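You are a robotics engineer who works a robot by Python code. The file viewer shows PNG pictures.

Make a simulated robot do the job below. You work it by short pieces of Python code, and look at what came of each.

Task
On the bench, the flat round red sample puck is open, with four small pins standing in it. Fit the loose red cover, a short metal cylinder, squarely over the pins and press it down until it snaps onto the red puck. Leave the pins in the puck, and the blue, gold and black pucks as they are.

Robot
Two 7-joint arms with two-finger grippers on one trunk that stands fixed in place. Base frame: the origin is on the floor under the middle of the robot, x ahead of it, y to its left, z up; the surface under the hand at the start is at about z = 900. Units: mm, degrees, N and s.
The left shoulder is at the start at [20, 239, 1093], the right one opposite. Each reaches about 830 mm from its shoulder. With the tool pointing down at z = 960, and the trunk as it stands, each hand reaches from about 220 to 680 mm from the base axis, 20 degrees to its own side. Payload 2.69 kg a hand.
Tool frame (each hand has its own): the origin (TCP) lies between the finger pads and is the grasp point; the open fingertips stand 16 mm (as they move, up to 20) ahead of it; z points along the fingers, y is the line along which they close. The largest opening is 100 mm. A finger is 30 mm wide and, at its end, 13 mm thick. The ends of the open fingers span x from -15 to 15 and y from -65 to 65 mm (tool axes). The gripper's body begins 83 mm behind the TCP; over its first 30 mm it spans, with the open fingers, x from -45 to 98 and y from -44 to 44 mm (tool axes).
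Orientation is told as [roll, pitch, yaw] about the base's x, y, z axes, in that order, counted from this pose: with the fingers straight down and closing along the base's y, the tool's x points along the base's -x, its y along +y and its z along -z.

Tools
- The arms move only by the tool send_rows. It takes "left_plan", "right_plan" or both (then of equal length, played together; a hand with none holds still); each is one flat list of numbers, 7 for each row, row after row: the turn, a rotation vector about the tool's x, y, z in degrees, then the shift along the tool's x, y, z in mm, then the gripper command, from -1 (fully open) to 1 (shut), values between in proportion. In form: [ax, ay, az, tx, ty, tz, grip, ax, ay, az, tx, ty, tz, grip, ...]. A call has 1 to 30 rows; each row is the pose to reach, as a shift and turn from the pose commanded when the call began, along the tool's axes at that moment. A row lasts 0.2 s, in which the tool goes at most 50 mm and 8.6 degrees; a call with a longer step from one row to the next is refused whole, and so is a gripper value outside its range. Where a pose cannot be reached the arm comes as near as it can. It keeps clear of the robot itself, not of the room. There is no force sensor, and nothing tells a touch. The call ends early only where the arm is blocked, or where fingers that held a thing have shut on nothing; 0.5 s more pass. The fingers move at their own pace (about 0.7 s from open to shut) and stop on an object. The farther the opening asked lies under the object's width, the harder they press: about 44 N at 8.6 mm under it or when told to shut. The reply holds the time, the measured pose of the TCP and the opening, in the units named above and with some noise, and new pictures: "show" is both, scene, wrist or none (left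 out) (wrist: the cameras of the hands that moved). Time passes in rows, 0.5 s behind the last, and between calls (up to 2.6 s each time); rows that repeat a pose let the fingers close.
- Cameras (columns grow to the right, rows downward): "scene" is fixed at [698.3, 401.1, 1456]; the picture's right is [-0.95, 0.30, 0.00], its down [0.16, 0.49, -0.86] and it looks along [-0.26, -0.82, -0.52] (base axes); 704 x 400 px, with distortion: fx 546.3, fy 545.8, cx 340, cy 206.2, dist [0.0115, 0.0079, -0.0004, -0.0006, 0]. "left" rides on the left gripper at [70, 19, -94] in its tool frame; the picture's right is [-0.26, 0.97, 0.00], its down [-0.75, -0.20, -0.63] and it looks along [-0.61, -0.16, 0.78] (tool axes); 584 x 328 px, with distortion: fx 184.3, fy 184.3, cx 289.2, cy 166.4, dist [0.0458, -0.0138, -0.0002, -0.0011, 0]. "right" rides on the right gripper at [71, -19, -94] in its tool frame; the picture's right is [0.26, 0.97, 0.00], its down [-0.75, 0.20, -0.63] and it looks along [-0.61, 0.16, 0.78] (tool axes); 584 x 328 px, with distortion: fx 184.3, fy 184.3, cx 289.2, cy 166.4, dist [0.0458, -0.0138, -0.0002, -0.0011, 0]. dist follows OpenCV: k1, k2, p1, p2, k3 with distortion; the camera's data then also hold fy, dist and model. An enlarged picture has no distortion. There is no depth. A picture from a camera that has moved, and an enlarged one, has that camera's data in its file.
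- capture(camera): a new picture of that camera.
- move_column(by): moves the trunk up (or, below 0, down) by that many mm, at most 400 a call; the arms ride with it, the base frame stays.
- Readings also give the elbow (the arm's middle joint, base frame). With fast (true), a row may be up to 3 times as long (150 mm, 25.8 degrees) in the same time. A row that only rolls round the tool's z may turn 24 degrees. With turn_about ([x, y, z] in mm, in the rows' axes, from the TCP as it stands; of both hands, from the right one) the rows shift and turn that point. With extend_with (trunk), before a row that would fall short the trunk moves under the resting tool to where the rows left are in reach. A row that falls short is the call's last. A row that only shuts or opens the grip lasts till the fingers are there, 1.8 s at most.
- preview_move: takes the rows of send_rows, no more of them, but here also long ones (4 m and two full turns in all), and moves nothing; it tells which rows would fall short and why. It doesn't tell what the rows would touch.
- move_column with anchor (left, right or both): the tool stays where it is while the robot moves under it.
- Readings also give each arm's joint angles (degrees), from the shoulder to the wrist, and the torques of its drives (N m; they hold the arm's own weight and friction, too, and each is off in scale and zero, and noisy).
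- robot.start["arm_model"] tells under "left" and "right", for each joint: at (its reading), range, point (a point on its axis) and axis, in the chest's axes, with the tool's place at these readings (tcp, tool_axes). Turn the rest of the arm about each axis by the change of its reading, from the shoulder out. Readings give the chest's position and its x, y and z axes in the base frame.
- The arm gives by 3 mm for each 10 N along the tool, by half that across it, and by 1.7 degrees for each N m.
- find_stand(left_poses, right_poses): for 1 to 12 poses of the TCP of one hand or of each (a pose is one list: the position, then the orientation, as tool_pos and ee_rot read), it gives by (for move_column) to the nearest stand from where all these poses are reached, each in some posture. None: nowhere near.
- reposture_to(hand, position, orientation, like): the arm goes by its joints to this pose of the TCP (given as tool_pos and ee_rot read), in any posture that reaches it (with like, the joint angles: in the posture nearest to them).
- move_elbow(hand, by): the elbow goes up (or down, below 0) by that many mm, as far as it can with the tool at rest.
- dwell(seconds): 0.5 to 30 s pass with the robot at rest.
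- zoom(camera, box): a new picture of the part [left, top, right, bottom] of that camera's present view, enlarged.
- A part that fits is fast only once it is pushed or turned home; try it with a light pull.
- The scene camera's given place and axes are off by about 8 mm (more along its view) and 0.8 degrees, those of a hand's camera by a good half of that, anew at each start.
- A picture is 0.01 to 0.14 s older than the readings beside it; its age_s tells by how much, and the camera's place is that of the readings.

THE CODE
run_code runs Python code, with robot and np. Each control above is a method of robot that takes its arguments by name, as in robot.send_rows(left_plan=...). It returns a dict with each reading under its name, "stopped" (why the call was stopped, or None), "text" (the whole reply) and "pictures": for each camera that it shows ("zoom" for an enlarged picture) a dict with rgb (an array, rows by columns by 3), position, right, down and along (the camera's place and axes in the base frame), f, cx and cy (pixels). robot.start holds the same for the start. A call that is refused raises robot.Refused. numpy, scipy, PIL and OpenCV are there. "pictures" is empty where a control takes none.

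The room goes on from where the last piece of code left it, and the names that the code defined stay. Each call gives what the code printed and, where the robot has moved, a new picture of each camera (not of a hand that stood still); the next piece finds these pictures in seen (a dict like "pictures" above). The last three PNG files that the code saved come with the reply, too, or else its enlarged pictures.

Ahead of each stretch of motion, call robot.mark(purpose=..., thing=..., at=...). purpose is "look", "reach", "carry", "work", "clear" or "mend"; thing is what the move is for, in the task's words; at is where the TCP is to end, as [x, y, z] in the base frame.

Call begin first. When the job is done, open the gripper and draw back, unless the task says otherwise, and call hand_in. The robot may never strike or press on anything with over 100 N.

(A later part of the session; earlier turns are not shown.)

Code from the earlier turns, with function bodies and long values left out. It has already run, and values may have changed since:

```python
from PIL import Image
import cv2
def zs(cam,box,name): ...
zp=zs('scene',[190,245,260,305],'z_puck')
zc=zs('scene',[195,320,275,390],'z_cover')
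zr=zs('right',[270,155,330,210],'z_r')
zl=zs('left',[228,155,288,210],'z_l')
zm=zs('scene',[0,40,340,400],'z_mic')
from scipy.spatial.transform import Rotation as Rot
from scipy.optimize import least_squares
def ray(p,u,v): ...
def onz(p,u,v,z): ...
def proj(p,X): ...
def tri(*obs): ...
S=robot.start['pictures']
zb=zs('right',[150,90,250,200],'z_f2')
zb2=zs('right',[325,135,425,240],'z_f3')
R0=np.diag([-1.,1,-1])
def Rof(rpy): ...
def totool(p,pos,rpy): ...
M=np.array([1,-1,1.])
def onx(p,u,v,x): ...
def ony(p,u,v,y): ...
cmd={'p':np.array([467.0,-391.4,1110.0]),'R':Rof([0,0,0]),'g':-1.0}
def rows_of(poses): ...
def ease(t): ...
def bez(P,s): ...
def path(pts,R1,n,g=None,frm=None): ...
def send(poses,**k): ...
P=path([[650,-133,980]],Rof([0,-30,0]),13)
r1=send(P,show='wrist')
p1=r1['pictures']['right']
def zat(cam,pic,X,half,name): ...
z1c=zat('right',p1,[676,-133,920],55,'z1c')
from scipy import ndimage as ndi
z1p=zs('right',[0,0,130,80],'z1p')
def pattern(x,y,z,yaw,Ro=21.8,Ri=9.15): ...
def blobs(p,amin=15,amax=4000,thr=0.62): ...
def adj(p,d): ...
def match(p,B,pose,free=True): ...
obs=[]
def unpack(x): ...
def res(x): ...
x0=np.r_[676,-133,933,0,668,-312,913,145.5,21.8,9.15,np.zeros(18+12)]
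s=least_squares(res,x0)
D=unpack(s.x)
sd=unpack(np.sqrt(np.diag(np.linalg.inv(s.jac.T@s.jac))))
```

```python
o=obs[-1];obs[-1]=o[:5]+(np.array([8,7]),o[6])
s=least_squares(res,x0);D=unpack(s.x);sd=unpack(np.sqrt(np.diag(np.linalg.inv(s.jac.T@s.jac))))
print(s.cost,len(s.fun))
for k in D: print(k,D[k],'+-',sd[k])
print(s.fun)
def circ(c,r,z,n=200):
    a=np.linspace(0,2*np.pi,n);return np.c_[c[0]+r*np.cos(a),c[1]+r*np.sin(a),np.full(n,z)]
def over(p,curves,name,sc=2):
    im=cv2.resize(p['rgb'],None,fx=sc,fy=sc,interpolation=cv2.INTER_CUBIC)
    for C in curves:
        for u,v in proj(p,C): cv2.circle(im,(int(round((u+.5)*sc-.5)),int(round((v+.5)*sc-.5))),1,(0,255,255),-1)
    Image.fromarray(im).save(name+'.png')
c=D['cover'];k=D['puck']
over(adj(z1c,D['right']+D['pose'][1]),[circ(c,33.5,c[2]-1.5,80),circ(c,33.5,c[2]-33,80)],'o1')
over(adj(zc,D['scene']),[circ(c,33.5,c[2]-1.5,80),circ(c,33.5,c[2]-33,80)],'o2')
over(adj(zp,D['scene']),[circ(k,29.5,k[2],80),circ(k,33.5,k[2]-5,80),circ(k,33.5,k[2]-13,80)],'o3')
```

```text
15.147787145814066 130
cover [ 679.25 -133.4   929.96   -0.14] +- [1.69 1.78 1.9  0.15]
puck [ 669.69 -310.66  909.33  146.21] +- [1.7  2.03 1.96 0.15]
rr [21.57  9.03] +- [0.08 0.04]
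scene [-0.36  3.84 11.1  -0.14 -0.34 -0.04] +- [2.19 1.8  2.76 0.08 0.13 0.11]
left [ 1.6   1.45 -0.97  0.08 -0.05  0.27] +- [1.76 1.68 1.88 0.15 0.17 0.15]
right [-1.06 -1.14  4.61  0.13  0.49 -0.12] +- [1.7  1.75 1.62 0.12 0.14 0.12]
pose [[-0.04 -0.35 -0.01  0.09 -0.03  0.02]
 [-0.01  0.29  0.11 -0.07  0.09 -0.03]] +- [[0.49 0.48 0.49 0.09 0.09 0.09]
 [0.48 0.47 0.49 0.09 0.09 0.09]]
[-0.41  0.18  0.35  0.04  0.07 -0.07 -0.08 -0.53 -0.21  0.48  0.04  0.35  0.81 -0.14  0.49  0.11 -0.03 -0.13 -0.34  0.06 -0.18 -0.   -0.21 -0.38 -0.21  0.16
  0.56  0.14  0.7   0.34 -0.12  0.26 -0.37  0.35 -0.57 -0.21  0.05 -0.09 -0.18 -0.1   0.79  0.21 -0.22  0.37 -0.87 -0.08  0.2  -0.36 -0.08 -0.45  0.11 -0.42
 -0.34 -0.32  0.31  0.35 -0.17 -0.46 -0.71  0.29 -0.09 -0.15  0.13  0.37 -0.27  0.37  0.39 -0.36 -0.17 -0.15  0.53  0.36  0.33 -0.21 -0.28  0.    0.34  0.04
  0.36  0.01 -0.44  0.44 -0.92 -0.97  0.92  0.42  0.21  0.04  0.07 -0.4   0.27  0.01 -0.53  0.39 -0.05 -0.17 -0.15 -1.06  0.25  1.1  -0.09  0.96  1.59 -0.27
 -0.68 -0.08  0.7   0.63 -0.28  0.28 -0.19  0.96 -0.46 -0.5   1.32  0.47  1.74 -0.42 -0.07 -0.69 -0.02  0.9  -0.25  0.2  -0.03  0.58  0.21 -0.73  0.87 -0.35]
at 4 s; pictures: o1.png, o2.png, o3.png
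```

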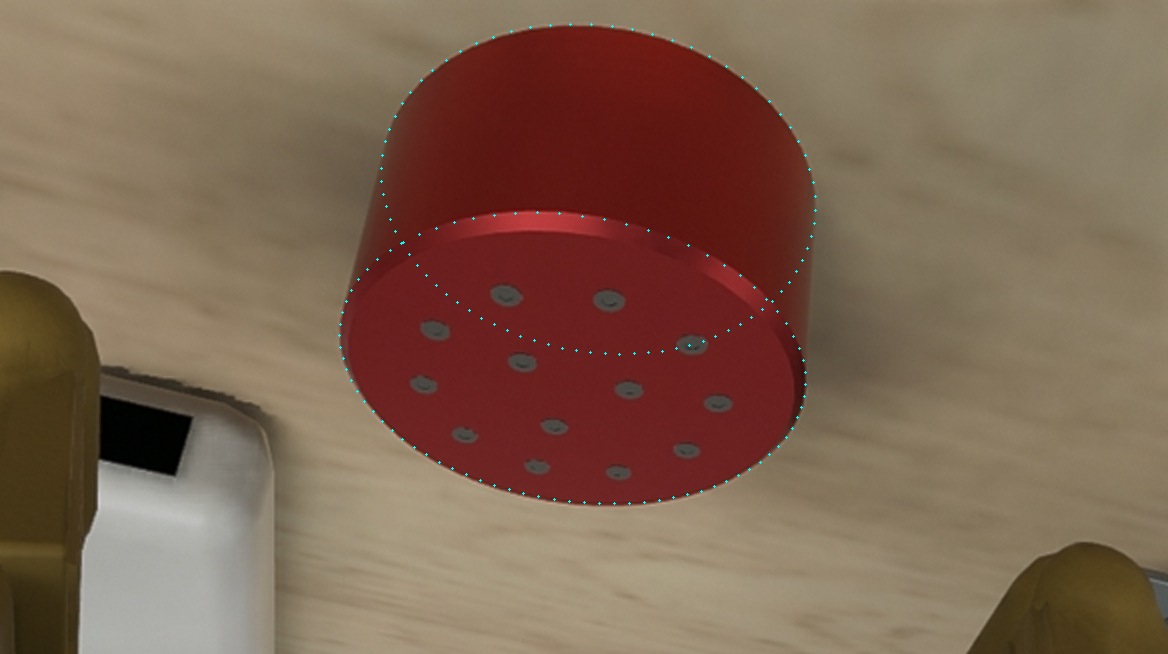

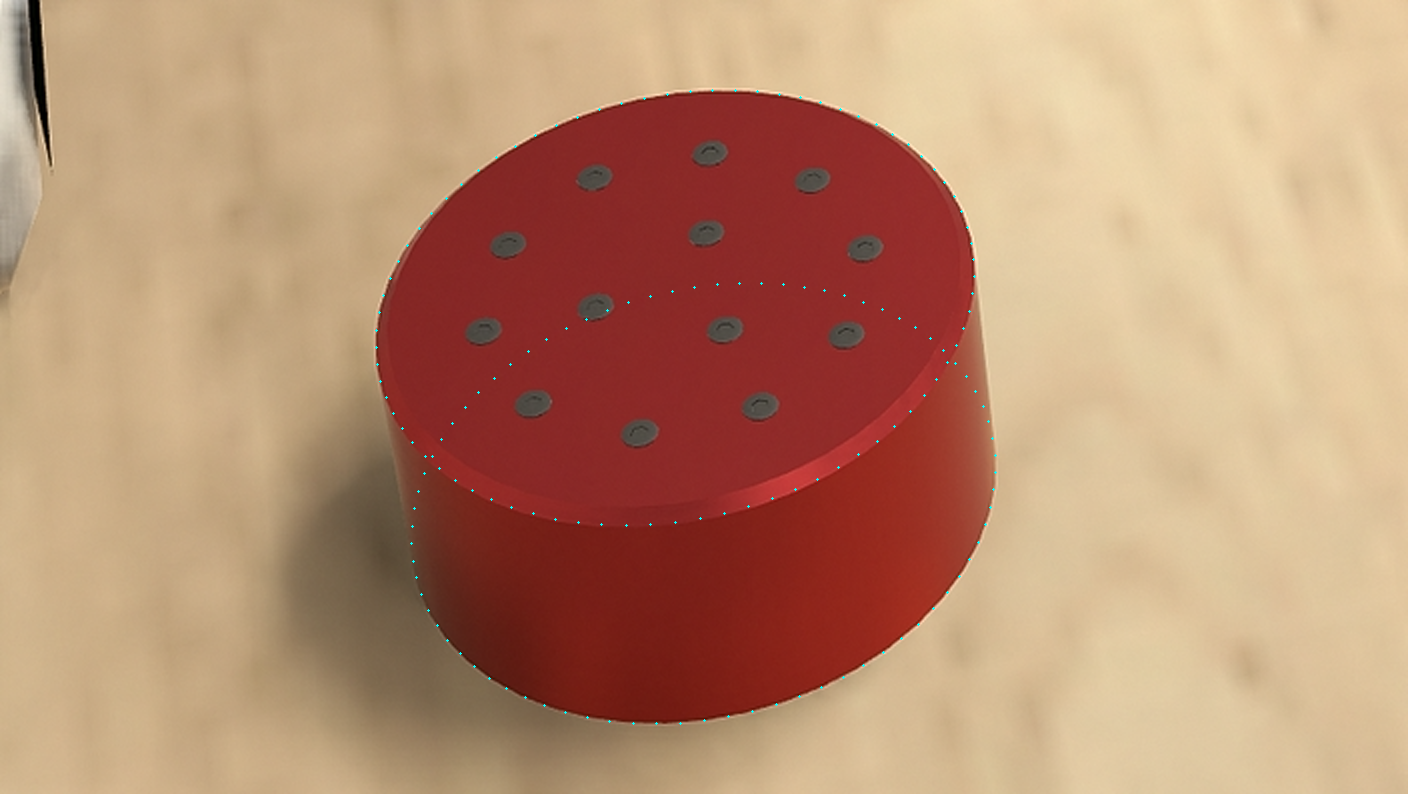

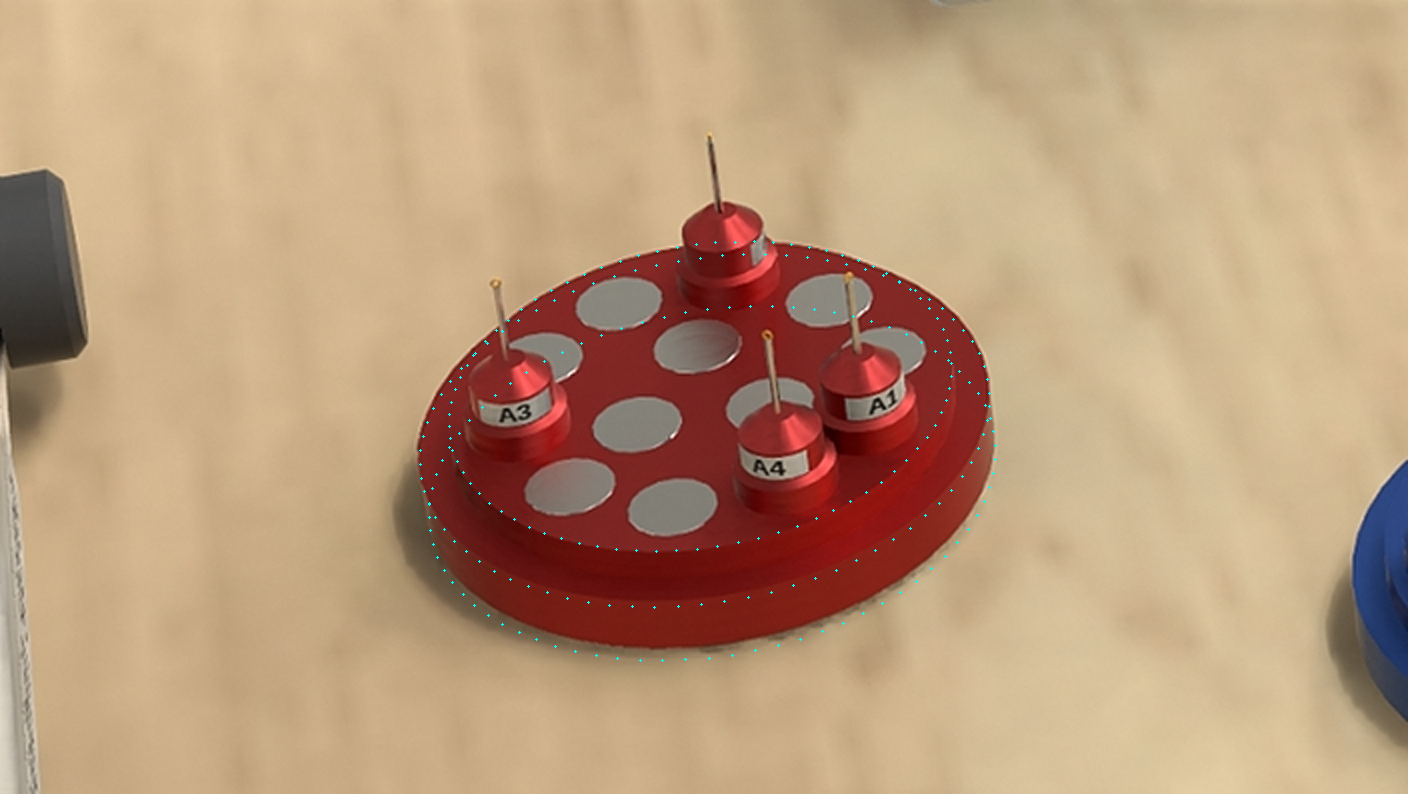

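```python
cmd['p']=cmd['p']+np.array([-0.5,-1.3,0])   # bookkeeping only: start reading was noisy
robot.mark(purpose='reach',thing='red cover',at=[678.7,-133.4,924.5])
G=np.array([678.7,-133.4,924.5]);RG=Rof([0,-30,0])
P=path([G],RG,6)+[(G,RG,-0.5),(G,RG,1),(G,RG,1)]
r2=send(P,show='wrist')
p2=r2['pictures']['right']
z2c=zs('right',[200,80,380,220],'z2c')
z2s=zs('scene',[195,310,275,390],'z2s')
```

```text
stopped None t 7.0 cmd [ 678.7 -133.4  924.5] meas [676.7, -132.7, 924.5] [-0.2, -30.0, -0.1] w 67.3
 q [125.5, -13.9, -0.8, 68.3, 3.7, -26.2, 10.6] tau [17.72, 2.07, -0.72, -5.76, 0.0, 0.55, -0.19] chest [18.8, -0.4, 1091.6]
z2c (327, 584, 3) {'position': array([ 569.1, -150.8,  971.9]), 'right': array([-0.22,  0.97, -0.13]), 'down': array([0.34, 0.2 , 0.92]), 'along': array([ 0.92,  0.16, -0.37]), 'f': 434.2, 'cx': 289.7, 'cy': 201.5, 'age_s': 0.108}
z2s (397, 704, 3) {'position': array([ 698.3,  401.1, 1456. ]), 'right': array([-0.95,  0.3 ,  0.  ]), 'down': array([ 0.16,  0.49, -0.86]), 'along': array([-0.26, -0.82, -0.52]), 'f': 2708.0, 'cx': 871.5, 'cy': -514.3, 'age_s': 0.112}
at 7 s; pictures: scene, right, z2c.png, z2s.png
```

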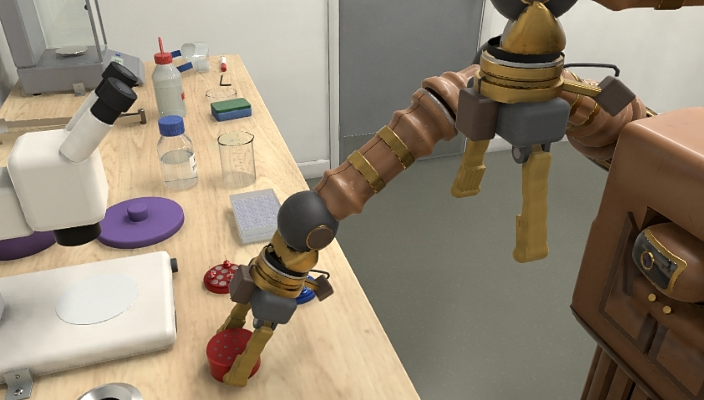

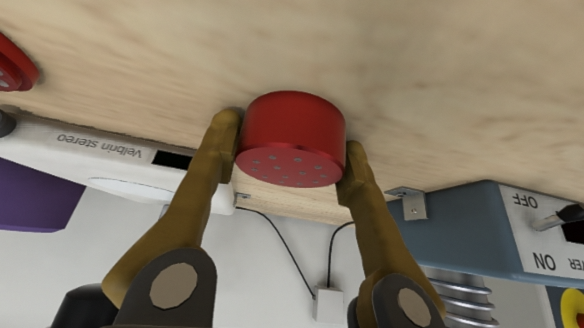

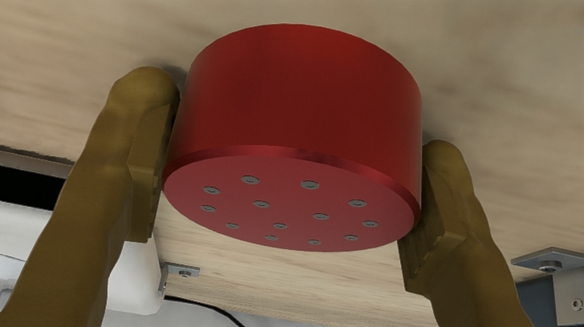

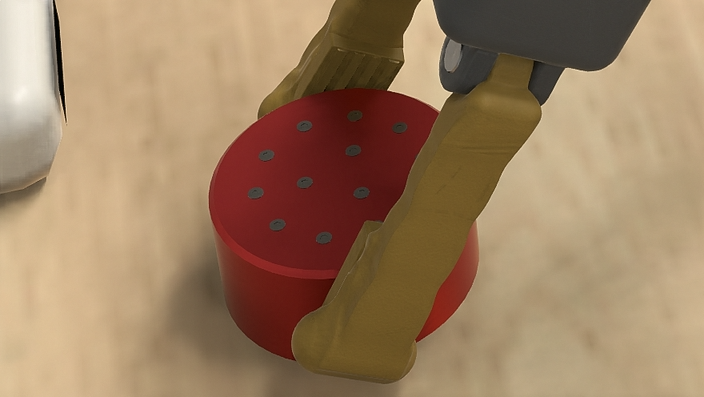

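```python
RR=D['rr'].copy()
L=pattern(0,0,0,0,*RR)
def cpts(x,Lp=None): return (L if Lp is None else Lp)@Rot.from_euler('xyz',x[3:6],degrees=True).as_matrix().T+x[:3]
def fitcover(views,x0,verbose=True):
    best=None
    for dp in (0,8,16,-8):
      for dz in (0,3,-3):
       for dx in (0,4,-4):
        x=np.array(x0,float)+[dx,0,dz,0,dp,0]
        for it in range(5):
            idx=[np.linalg.norm(B[:,None,:2]-proj(p,cpts(x))[None],axis=2).argmin(1) for p,B in views]
            f=lambda x:np.concatenate([(proj(p,cpts(x)[i])-B[:,:2]).ravel() for (p,B),i in zip(views,idx)])
            s=least_squares(f,x);x=s.x
        if best is None or s.cost<best[0]-1e-6: best=(s.cost,x,idx,np.sqrt(np.mean(s.fun**2)))
    if verbose: print('cover',best[1],'rms',round(best[3],2),best[2])
    return best[1]
def cb(p,amin=15,amax=500,fill=0.93,thr=0.62):
    B=blobs(p,amin,amax,thr);return B[B[:,3]>fill]
Bc=cb(z2c);Bs=cb(z2s);print(len(Bc),len(Bs))
xa=fitcover([(adj(z2c,D['right']),Bc)],[679,-133,930,0,0,0])
xb=fitcover([(adj(z2s,D['scene']),Bs)],[679,-133,930,0,0,0])
def ccurves(x): return [cpts(x,circ([0,0],33.5,-1.5,80)),cpts(x,circ([0,0],33.5,-32.7,80))]
over(adj(z2c,D['right']),ccurves(xa),'o1');over(adj(z2s,D['scene']),ccurves(xb),'o2')
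```

```text
13 10
cover [ 678.94 -132.43  930.39   -0.01   -0.38   -0.37] rms 0.09 [array([ 6,  5,  7,  4, 12,  8, 11,  3,  9, 10,  0,  2,  1])]
cover [ 679.18 -133.55  930.18   -0.04   -0.32   -0.19] rms 0.08 [array([ 7,  8,  6, 12,  9, 10, 11,  0,  1,  2])]
at 7 s; pictures: o1.png, o2.png
```

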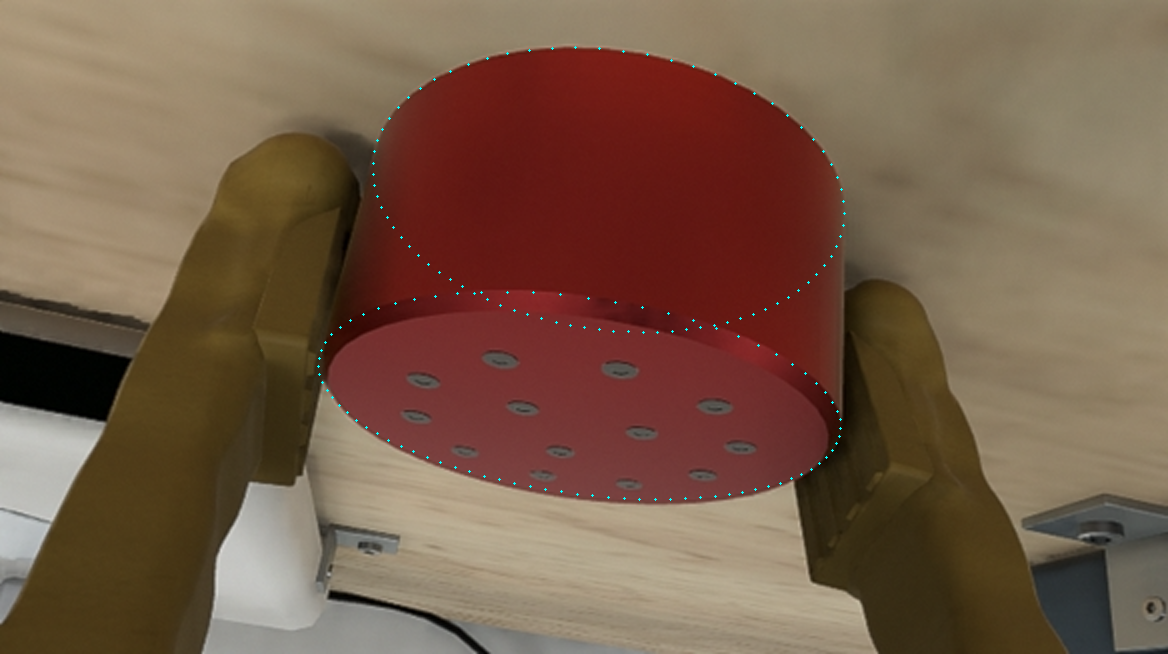

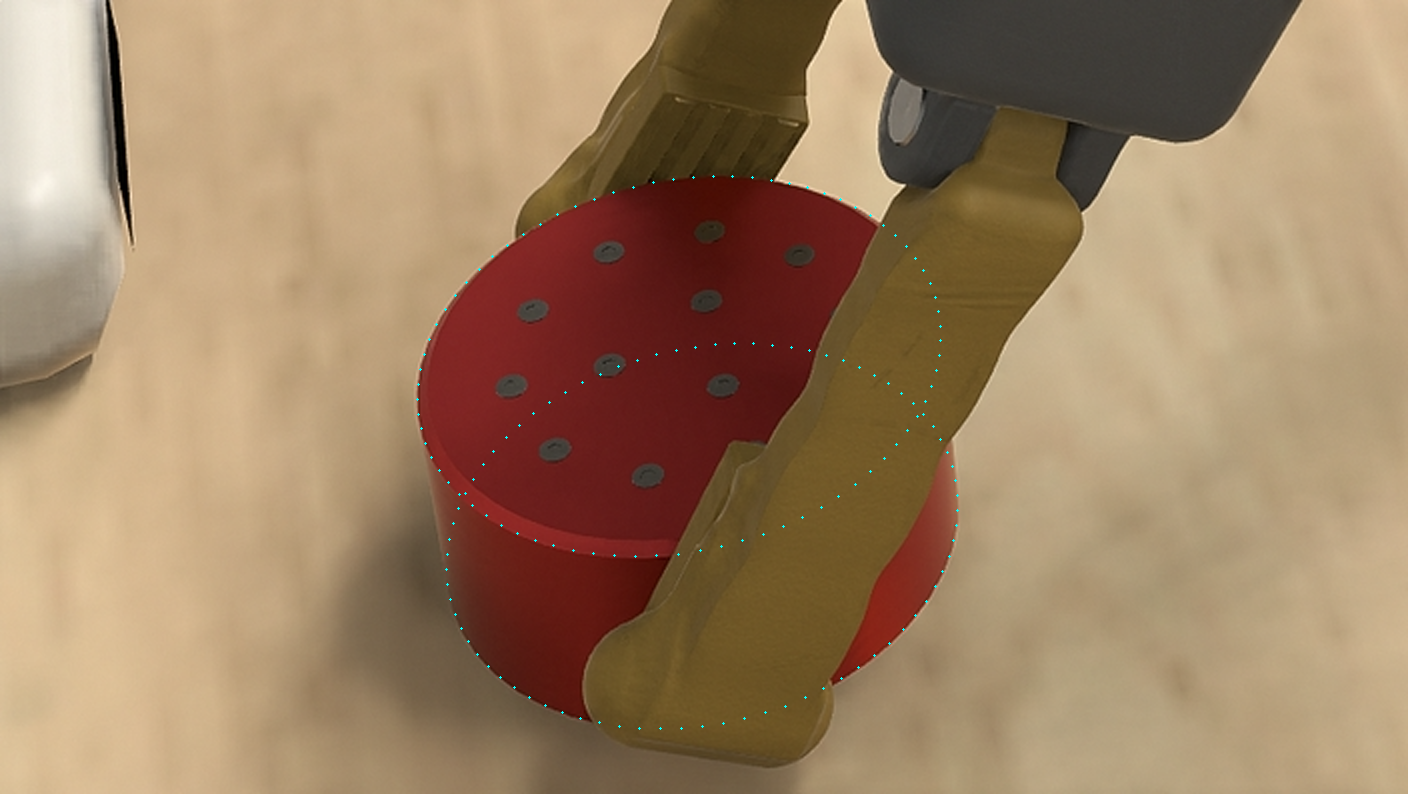

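```python
H=np.array([669.2,-310.6,975.]);RH=Rof([0,-29.8,2.4])
robot.mark(purpose='carry',thing='red cover',at=[669.2,-310.6,932])
P=path([G+[0,0,60],H+[0,40,22],H],RH,13)
print(np.array([p for p,_,_ in P]))
r3=send(P,show='wrist')
z3c=zs('right',[210,10,380,200],'z3c')
z3p=zs('right',[230,10,360,110],'z3p')
z3s=zs('scene',[185,215,265,300],'z3s')
```

```text
[[ 678.69 -133.49  927.09]
 [ 678.61 -134.71  934.34]
 [ 678.29 -139.44  944.91]
 [ 677.56 -150.24  956.86]
 [ 676.37 -168.38  968.18]
 [ 674.8  -193.06  977.2 ]
 [ 673.1  -221.38  982.9 ]
 [ 671.53 -249.39  985.08]
 [ 670.34 -273.44  984.3 ]
 [ 669.61 -291.37  981.64]
 [ 669.29 -302.81  978.44]
 [ 669.21 -308.8   975.94]
 [ 669.2  -310.6   975.  ]]
stopped stopped in row 11 (right hand): the held thing left the tool; the commanded pose is now the measured one t 9.6 cmd [ 669.2 -310.6  975. ] meas [668.4, -291.2, 981.0] [0.3, -29.8, 2.0] w 0.0
 q [133.3, 7.5, 0.2, 72.6, -1.1, -29.9, -8.0] tau [16.36, -0.84, 1.19, -6.63, 0.07, 0.61, -0.24] chest [18.8, -0.5, 1091.6]
z3c (327, 584, 3) {'position': array([ 560.4, -315.1, 1028.1]), 'right': array([-0.26,  0.96, -0.12]), 'down': array([0.33, 0.21, 0.92]), 'along': array([ 0.91,  0.2 , -0.37]), 'f': 324.3, 'cx': 281.7, 'cy': 268.2, 'age_s': 0.097}
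z3p (327, 584, 3) {'position': array([ 560.5, -315.1, 1028.2]), 'right': array([-0.26,  0.96, -0.12]), 'down': array([0.33, 0.21, 0.92]), 'along': array([ 0.91,  0.2 , -0.37]), 'f': 624.2, 'cx': 272.2, 'cy': 516.4, 'age_s': 0.114}
z3s (397, 704, 3) {'position': array([ 698.3,  401.1, 1456. ]), 'right': array([-0.95,  0.3 ,  0.  ]), 'down': array([ 0.16,  0.49, -0.86]), 'along': array([-0.26, -0.82, -0.52]), 'f': 2551.2, 'cx': 888.3, 'cy': -41.4, 'age_s': 0.102}
at 10 s; pictures: scene, right, z3c.png, z3p.png, z3s.png
```

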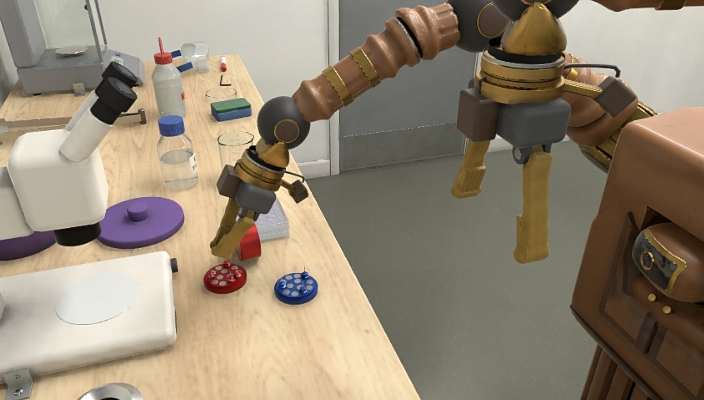

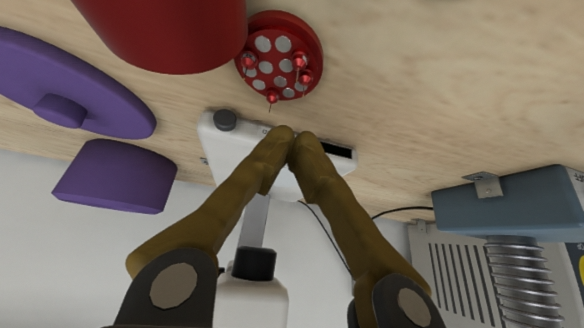

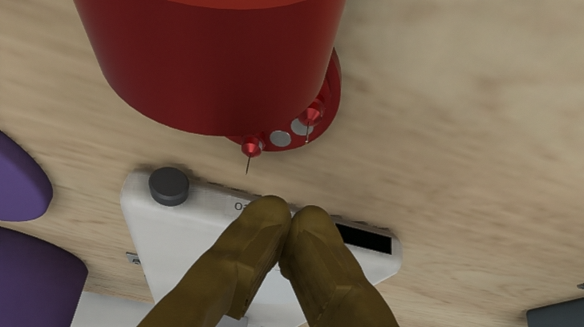

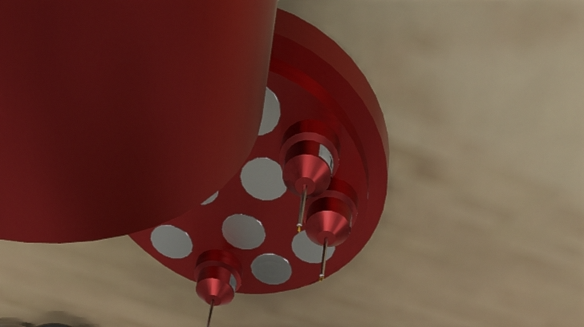

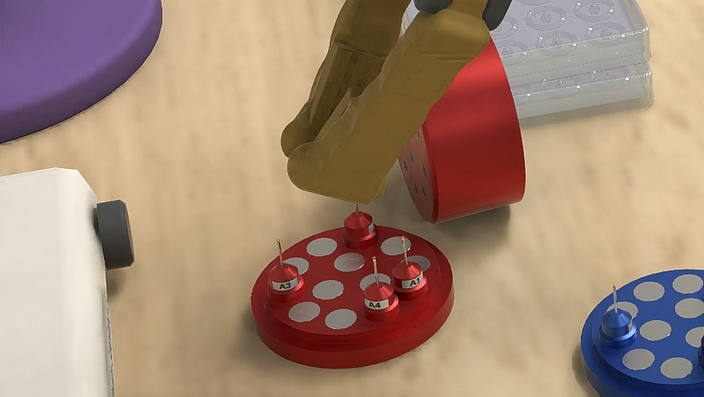

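```python
print(r3['text'])
r=robot.capture(camera='scene');print(r['text'])
z4s=zs('scene',[185,205,325,310],'z4s')
r=robot.capture(camera='right');Image.fromarray(r['pictures']['right']['rgb']).save('r.png');print(r['text'])
z4l=zs('left',[80,130,260,240],'z4l')
```

```text
time_s: 9.6
left_tool_pos: [430.0, 19.2, 1180.7]
left_ee_rot: [0.1, 0.1, 0.0]
left_gripper_width: 100.0
left_joint angles: [159.8, -8.1, 31.5, 72.1, -4.5, -85.9, 32.5]
left_joint torques: [17.73, 7.54, 1.09, -7.41, -0.09, 0.0, -0.15]
left_elbow: [150.9, 179.3, 1382.0]
right_tool_pos: [668.4, -291.2, 981.0]
right_ee_rot: [0.3, -29.8, 2.0]
right_gripper_width: 0.0
right_joint angles: [133.3, 7.5, 0.2, 72.6, -1.1, -29.9, -8.0]
right_joint torques: [16.36, -0.84, 1.19, -6.63, 0.07, 0.61, -0.24]
right_elbow: [271.8, -281.5, 1289.4]
right joints allow a turn about the tool's z of: [210.0, -200.0]
trunk travel left (down, up): [-319.0, 371.0]
chest position: [18.8, -0.5, 1091.6]
chest axes: [[0.9999, 0.0, -0.0173], [0.0, 1.0, 0.0001], [0.0173, -0.0001, 0.9999]]
stopped in row 11 (right hand): the held thing left the tool; the commanded pose is now the measured one
taken
z4s (397, 704, 3) {'position': array([ 698.3,  401.1, 1456. ]), 'right': array([-0.95,  0.3 ,  0.  ]), 'down': array([ 0.16,  0.49, -0.86]), 'along': array([-0.26, -0.82, -0.52]), 'f': 2063.3, 'cx': 672.5, 'cy': 4.3, 'age_s': 0.108}
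taken
z4l (327, 584, 3) {'position': array([ 359.8,   39.5, 1275.1]), 'right': array([0.26, 0.97, 0.  ]), 'down': array([ 0.75, -0.2 ,  0.63]), 'along': array([ 0.61, -0.16, -0.78]), 'f': 552.3, 'cx': 637.1, 'cy': 108.5, 'age_s': 0.123}
at 10 s; pictures: z4s.png, r.png, z4l.png
```

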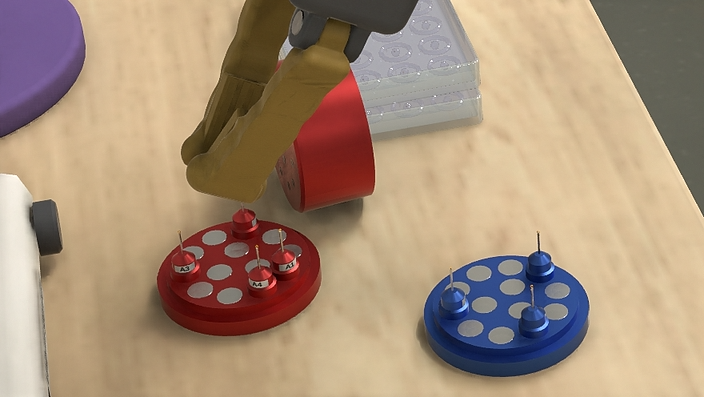

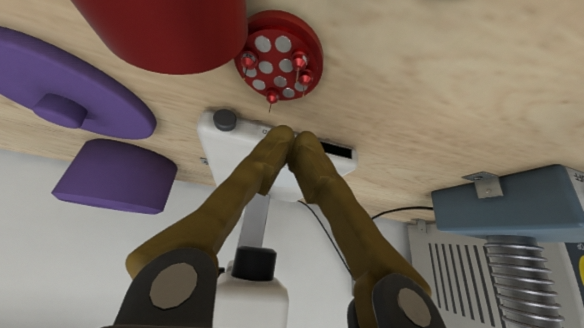

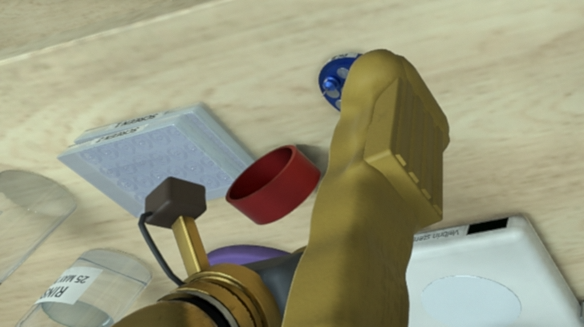

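```python
cmd['p']=np.array(r3['right_tool_pos'],float);cmd['R']=Rof(r3['right_ee_rot']);cmd['g']=1.0
zp2=zs('scene',[190,245,260,305],'zp2')
B=blobs(zp2);print(B[B[:,3]>0.993]);B=blobs(zp);print(B[B[:,3]>0.993])
zm_b=zs('scene',[0,40,340,400],'zm_b')
d=np.abs(zm_b['rgb'].astype(int)-zm['rgb'].astype(int)).astype(np.uint8)
Image.fromarray(cv2.resize(np.hstack([zm['rgb'][140:310,230:400],zm_b['rgb'][140:310,230:400],np.clip(d[140:310,230:400].astype(int)*3,0,255).astype(np.uint8)]),None,fx=3,fy=3,interpolation=cv2.INTER_CUBIC)).save('diff.png')
z5s=zs('scene',[220,205,295,271],'z5s')
z5l=zs('left',[130,160,190,214],'z5l')
```

```text
zp2 (397, 704, 3) {'position': array([ 698.3,  401.1, 1456. ]), 'right': array([-0.95,  0.3 ,  0.  ]), 'down': array([ 0.16,  0.49, -0.86]), 'along': array([-0.26, -0.82, -0.52]), 'f': 3610.7, 'cx': 1111.0, 'cy': -256.3, 'age_s': 0.108}
[[ 309.01  151.47  891.      1.  ]
 [ 346.84  173.36  840.      0.99]
 [ 318.13  211.84  958.      1.  ]
 [ 284.69  243.18  958.      1.  ]
 [ 335.81  253.15 1006.      1.  ]]
[[ 309.08  151.48  893.      1.  ]
 [ 347.03  173.41  848.      0.99]
 [ 318.15  211.82  959.      1.  ]
 [ 284.74  243.22  970.      1.  ]
 [ 335.81  253.15 1006.      1.  ]]
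zm_b (397, 704, 3) {'position': array([ 698.3,  401.1, 1456. ]), 'right': array([-0.95,  0.3 ,  0.  ]), 'down': array([ 0.16,  0.49, -0.86]), 'along': array([-0.26, -0.82, -0.52]), 'f': 602.3, 'cx': 404.5, 'cy': 183.0, 'age_s': 0.108}
z5s (397, 704, 3) {'position': array([ 698.3,  401.1, 1456. ]), 'right': array([-0.95,  0.3 ,  0.  ]), 'down': array([ 0.16,  0.49, -0.86]), 'along': array([-0.26, -0.82, -0.52]), 'f': 3282.5, 'cx': 847.2, 'cy': 6.9, 'age_s': 0.108}
z5l (327, 584, 3) {'position': array([ 359.8,   39.5, 1275.1]), 'right': array([0.26, 0.97, 0.  ]), 'down': array([ 0.75, -0.2 ,  0.63]), 'along': array([ 0.61, -0.16, -0.78]), 'f': 1133.8, 'cx': 1068.4, 'cy': 38.6, 'age_s': 0.123}
at 10 s; pictures: diff.png, z5s.png, z5l.png
```

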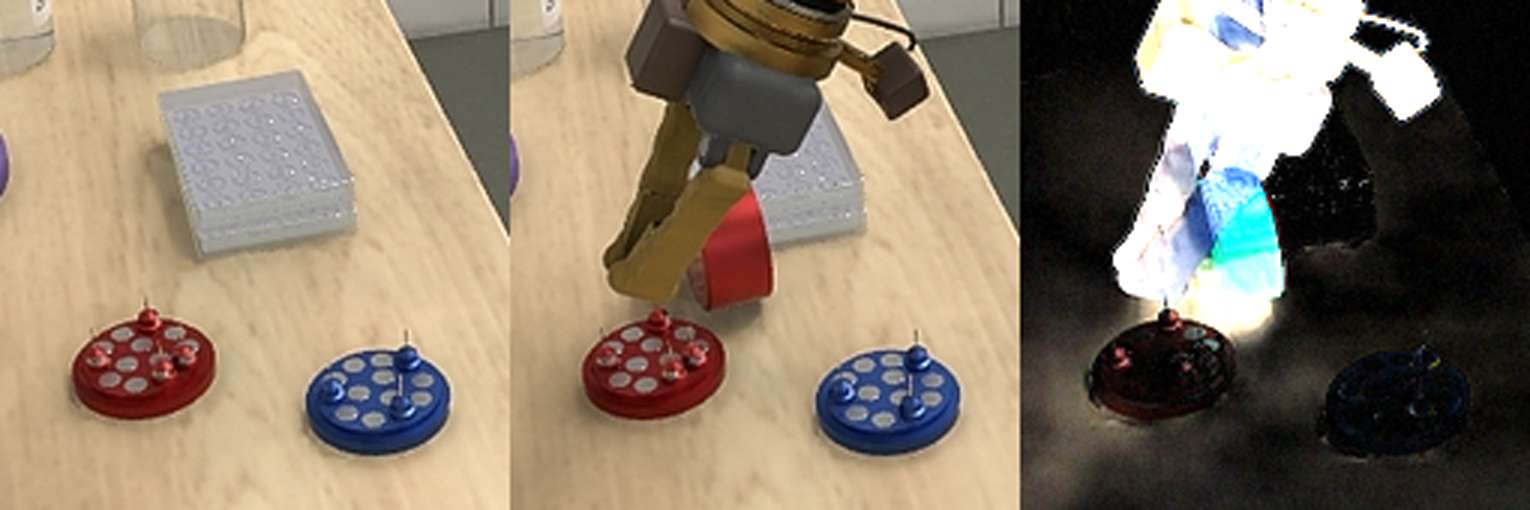

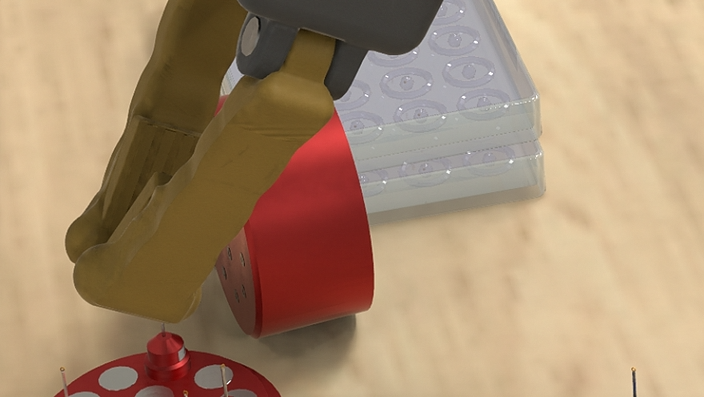

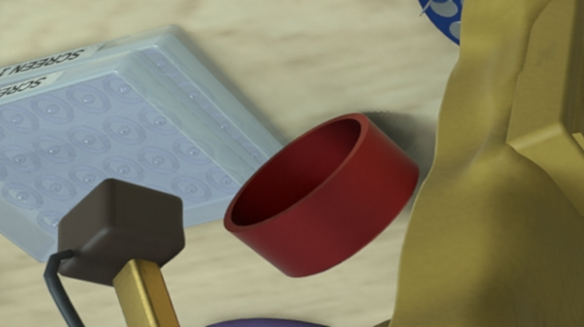

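```python
pr4=robot.capture(camera='right')['pictures']['right']
ZT=897.6
def lying(x):  # centre x,y,z ; azimuth of 'up' axis (open end -> closed top)
    a=np.radians(x[3]);u=np.array([np.cos(a),np.sin(a),0]);v=np.array([-np.sin(a),np.cos(a),0]);w=np.array([0,0,1.])
    return np.array(x[:3])+u*16.35,np.c_[v,w,u]
PROF=[(32.0,0),(33.5,-1.5),(33.5,-32.7)]
def cyl(top,Rm,n=120): return [circ([0,0],r,z,n)@Rm.T+top for r,z in PROF]
def hulld(p,curves,pts):
    uv=proj(p,np.vstack(curves)).astype(np.float32);h=cv2.convexHull(uv)
    return np.array([cv2.pointPolygonTest(h,(float(a),float(b)),True) for a,b in pts])
def redmask(p,thr=0.58):
    im=p['rgb'].astype(float);g=ndi.gaussian_filter((im[...,1]+1)/(im[...,0]+1),0.7)
    return ndi.binary_fill_holes(g<thr)
def edge(p,seed,thr=0.58):
    lab,n=ndi.label(redmask(p,thr));m=(lab==lab[int(seed[1]),int(seed[0])]).astype(np.uint8)
    c=max(cv2.findContours(m,cv2.RETR_EXTERNAL,cv2.CHAIN_APPROX_NONE)[0],key=len)[:,0].astype(float)
    h,w=m.shape
    return c[(c[:,0]>1)&(c[:,1]>1)&(c[:,0]<w-2)&(c[:,1]<h-2)]
e1=edge(z5l,(330,230),0.75);e1=e1[e1[:,0]<405][::4]
e2=edge(z5s,(320,250));e2=e2[(e2[:,0]>345)|(e2[:,1]>275)][::4]
e3=edge(pr4,(160,30));e3=e3[(e3[:,0]<225)][::3]
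V=[(adj(z5l,D['left']),e1),(adj(z5s,D['scene']),e2)]
f=lambda x:np.concatenate([hulld(p,cyl(*lying(x)),e)-0.5 for p,e in V])
s=least_squares(f,[620,-375,931,5],loss='soft_l1',diff_step=None,x_scale=1,method='trf',jac=lambda x:np.array([(f(x+0.05*e)-f(x-0.05*e))/0.1 for e in np.eye(4)]).T)
XL=s.x;print(XL,np.sqrt(np.mean(s.fun**2)))
over(V[0][0],cyl(*lying(XL),60),'o1');over(V[1][0],cyl(*lying(XL),60),'o2');over(adj(pr4,D['right']),cyl(*lying(XL),60),'o3')
q=adj(zm,D['scene'])
print('plate bottom corners',onz(q,230+197/3,140+257/3,ZT),onz(V[1][0],546,195,ZT),onz(V[0][0],176,25,ZT))
print('plate top corner',tri((V[1][0],540,98),(V[0][0],133,49)))
print('bench edge',[onz(adj(S['scene'],D['scene']),*q,ZT) for q in [(418,399),(330,232),(270,115)]])
```

```text
[ 626.98 -365.1   932.56    7.44] 6.511703415509832
plate bottom corners [ 631.72 -400.87  897.6 ] [ 546.01 -397.81  897.6 ] [ 549.04 -400.17  897.6 ]
plate top corner (array([ 544.05, -401.13,  924.47]), [4.32, 4.32])
bench edge [array([473.12,  -8.96, 897.6 ]), array([ 473.15, -393.24,  897.6 ]), array([ 468.78, -981.45,  897.6 ])]
at 10 s; pictures: o1.png, o2.png, o3.png
```

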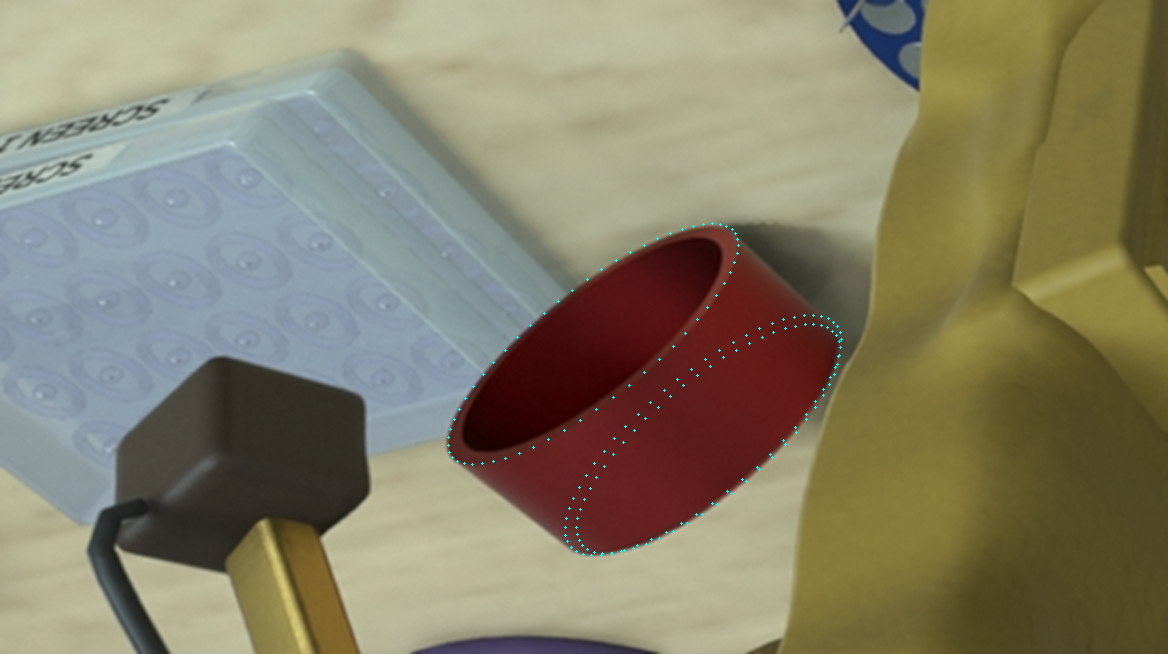

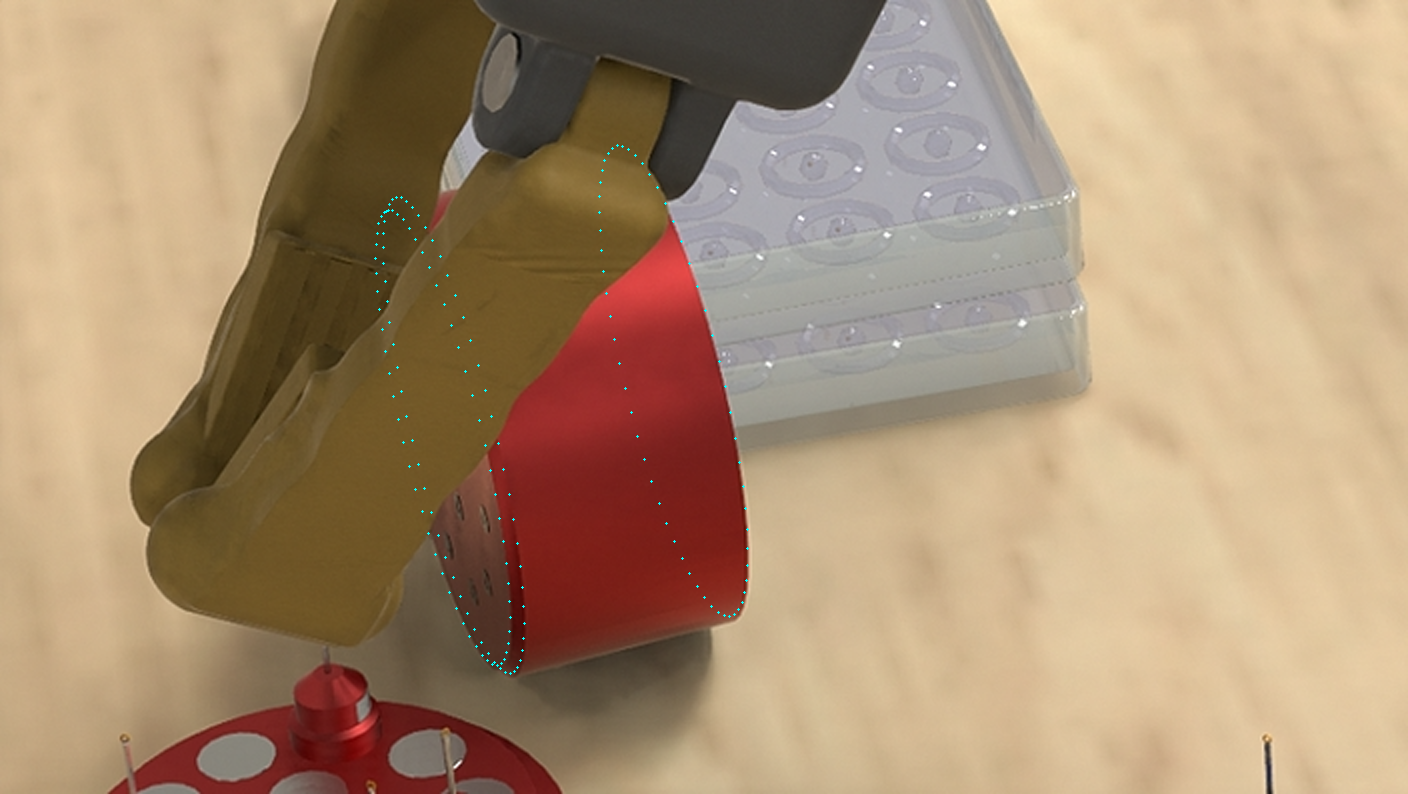

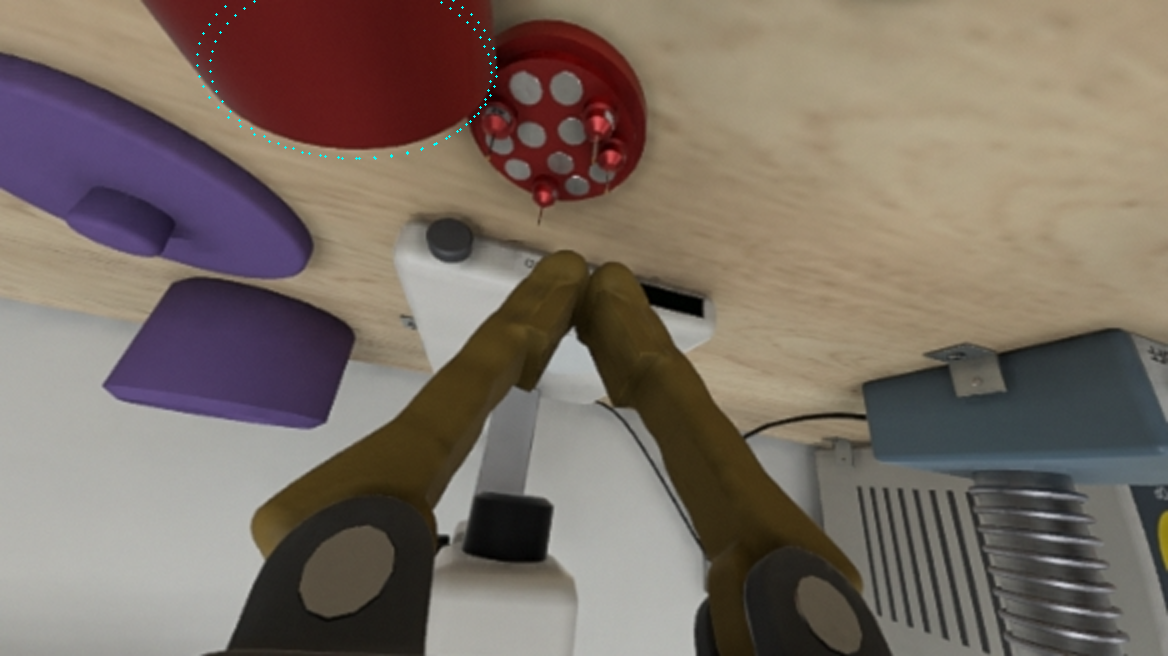

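```python
z6=zs('right',[235,115,345,205],'z6')
def nominal(p):
    q=dict(p);q['position']=np.array([70.6,-19,-94.4]);q['right']=np.array([0.2588,0.9659,0]);q['down']=np.array([-0.7507,0.2011,-0.6293]);q['along']=np.array([-0.6079,0.1629,0.7771])
    return adj(q,D['right'])
def mirror(p):
    q=dict(p)
    for k in('position','right','down','along'): q[k]=p[k]*M
    return q
print('pivot',tri((nominal(pr4),414,307),(mirror(nominal(pr4)),174,285)))
print('100',tri((nominal(zb2),288,155),(mirror(nominal(zb)),309,180)),tri((nominal(zb2),235,228),(mirror(nominal(zb)),308,272)),tri((nominal(zb2),278,75),(mirror(nominal(zb)),314,83)))
print('67',tri((nominal(z2c),445,231),(mirror(nominal(z2c)),156,176)),tri((nominal(z2c),409,291),(mirror(nominal(z2c)),147,242)),tri((nominal(z2c),427,167),(mirror(nominal(z2c)),171,103)))
def frame(z,y):
    z=z/np.linalg.norm(z);y=y-z*(y@z);y/=np.linalg.norm(y);return np.c_[np.cross(y,z),y,z]
EZ=np.array([0,0,1.])
def uv_(az): a=np.radians(az);return np.array([np.cos(a),np.sin(a),0]),np.array([-np.sin(a),np.cos(a),0])
def axial(C,az,beta,toe=6,rad=25):
    u,v=uv_(az);b=np.radians(beta);t=np.radians(toe)
    d=-np.cos(b)*EZ-np.sin(b)*v
    return np.array(C)-rad*d,frame(np.cos(t)*d+np.sin(t)*u,-u)
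def rpy(R): return Rot.from_matrix(R@R0).as_euler('xyz',degrees=True)
C0=np.array([626.5,-365.8,931.6])
for beta in (0,15,25,35):
    p,R=axial(C0,7.4,beta)
    print(beta,p,rpy(R),robot.preview_move(right_plan=rows_of([(p-45*R[:,2],R,0),(p,R,0),(p+[0,0,55],R,0)]))['text'],robot.find_stand(right_poses=[list(map(float,[*p,*rpy(R)]))])['text'])
```

```text
z6 (327, 584, 3) {'position': array([ 560.5, -314.8, 1028.4]), 'right': array([-0.26,  0.96, -0.12]), 'down': array([0.33, 0.21, 0.92]), 'along': array([ 0.91,  0.2 , -0.37]), 'f': 671.9, 'cx': 288.9, 'cy': 186.7, 'age_s': 0.104}
pivot (array([ 15.49,  31.81, -73.46]), [0.0, 0.0])
100 (array([ 12.76,  42.72, -19.26]), [0.21, 0.21]) (array([ -6.43,  42.62, -20.17]), [0.19, 0.19]) (array([13.92, 50.38,  6.53]), [0.75, 0.75])
67 (array([ 14.21,  31.26, -20.12]), [0.61, 0.61]) (array([ -5.24,  31.8 , -20.43]), [0.1, 0.1]) (array([14.99, 34.09,  6.52]), [0.34, 0.34])
0 [ 626.5 -365.8  956.6] [-6.   0.  97.4] every row is in reach by: None
15 [ 625.67 -359.38  955.75] [-6.  15.  97.4] every row is in reach by: 0.0
25 [ 625.14 -355.32  954.26] [-6.  25.  97.4] every row is in reach by: 0.0
35 [ 624.65 -351.58  952.08] [-6.  35.  97.4] every row is in reach by: 0.0
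at 10 s; pictures: scene, z6.png
```

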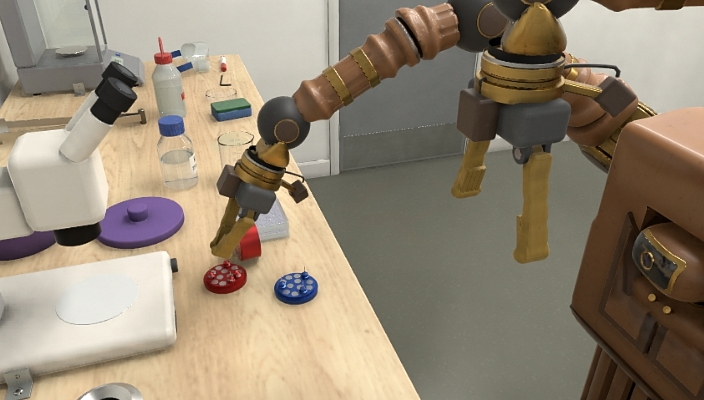

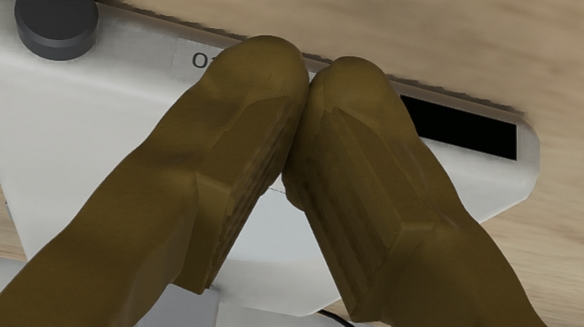

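```python
def timed(fun,vmax=30,wmax=8.0,ramp=2.5):
    ss=np.linspace(0,1,401);Q=[fun(s) for s in ss]
    c=np.array([0]+[max(np.linalg.norm(b[0]-a[0])/vmax,np.degrees(Rot.from_matrix(a[1].T@b[1]).magnitude())/wmax) for a,b in zip(Q,Q[1:])]).cumsum()
    n=int(np.ceil(c[-1]+ramp));t=np.linspace(0,n,n*20+1)
    v=np.minimum(1,np.minimum(t,n-t)/ramp);d=np.r_[0,np.cumsum((v[1:]+v[:-1])/2)];d*=c[-1]/d[-1]
    return [fun(float(np.interp(d[i*20],c,ss))) for i in range(1,n+1)]
def curve(pts,R1,g=None,rs=(0,1),frm=None):
    p0,Ra,g0=frm if frm else (cmd['p'].copy(),cmd['R'].copy(),cmd['g'])
    g=g0 if g is None else g
    rv=Rot.from_matrix(Ra.T@R1).as_rotvec()
    def fun(s):
        k=s if rs==(0,1) else ease(np.clip((s-rs[0])/(rs[1]-rs[0]),0,1))
        return (bez([p0]+list(pts),s),Ra@Rot.from_rotvec(rv*k).as_matrix(),g)
    return fun
gw=lambda w:1-w/50
A1,RA1=axial(C0,7.4,15,rad=24)
C1=np.array([570,-95,931.6]);PSI=60
A2,RA2=axial(C1,PSI-180,0,rad=24)
u,v=uv_(PSI-180);B1=C1+u*6.35;RB1=Rof([0,60,PSI-180])
print(rpy(RA2),RB1[:,2],RB1[:,0])
pre=A1-42*RA1[:,2]
P=timed(curve([np.array([655,-305,1012.]),pre],RA1,gw(54)));print(len(P))
print(robot.preview_move(right_plan=rows_of([(pre,RA1,0),(A1,RA1,0),(A1+[0,0,55],RA1,0),(A2+[0,0,55],RA2,0),(A2,RA2,0),(A2+[0,0,45],RA2,0),(B1-60*RB1[:,2],RB1,0),(B1,RB1,0),(B1+[0,0,50],RB1,0),(np.array([600,-130,985]),Rof([0,15,-60]),0),(np.array([650,-180,975]),RG,0),(H,RG,0),(H-[0,0,55],RG,0)]))['text'])
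robot.mark(purpose='mend',thing='red cover',at=[float(a) for a in A1])
r4=send(P,show='wrist')
z7=zs('right',[200,30,380,190],'z7')
z7s=zs('scene',[205,195,295,300],'z7s')
```

```text
[ -6.   0. -30.] [ 0.43  0.75 -0.5 ] [0.25 0.43 0.87]
16
every row is in reach
stopped None t 14.1 cmd [ 619.95 -349.48  995.13] meas [619.8, -349.7, 996.4] [-5.8, 15.0, 97.3] w 54.0
 q [130.2, 11.9, 8.7, 60.7, -31.1, -63.2, -90.0] tau [17.3, -1.29, 2.39, -6.15, -0.15, 0.15, -0.22] chest [18.8, -0.5, 1091.6]
z7 (327, 584, 3) {'position': array([ 634. , -391.2, 1106.5]), 'right': array([-0.92, -0.4 , -0.03]), 'down': array([-0.37,  0.84,  0.39]), 'along': array([-0.13,  0.37, -0.92]), 'f': 383.7, 'cx': 290.0, 'cy': 278.1, 'age_s': 0.106}
z7s (397, 704, 3) {'position': array([ 698.3,  401.1, 1456. ]), 'right': array([-0.95,  0.3 ,  0.  ]), 'down': array([ 0.16,  0.49, -0.86]), 'along': array([-0.26, -0.82, -0.52]), 'f': 2063.3, 'cx': 691.4, 'cy': 42.1, 'age_s': 0.111}
at 14 s; pictures: scene, right, z7.png, z7s.png
```

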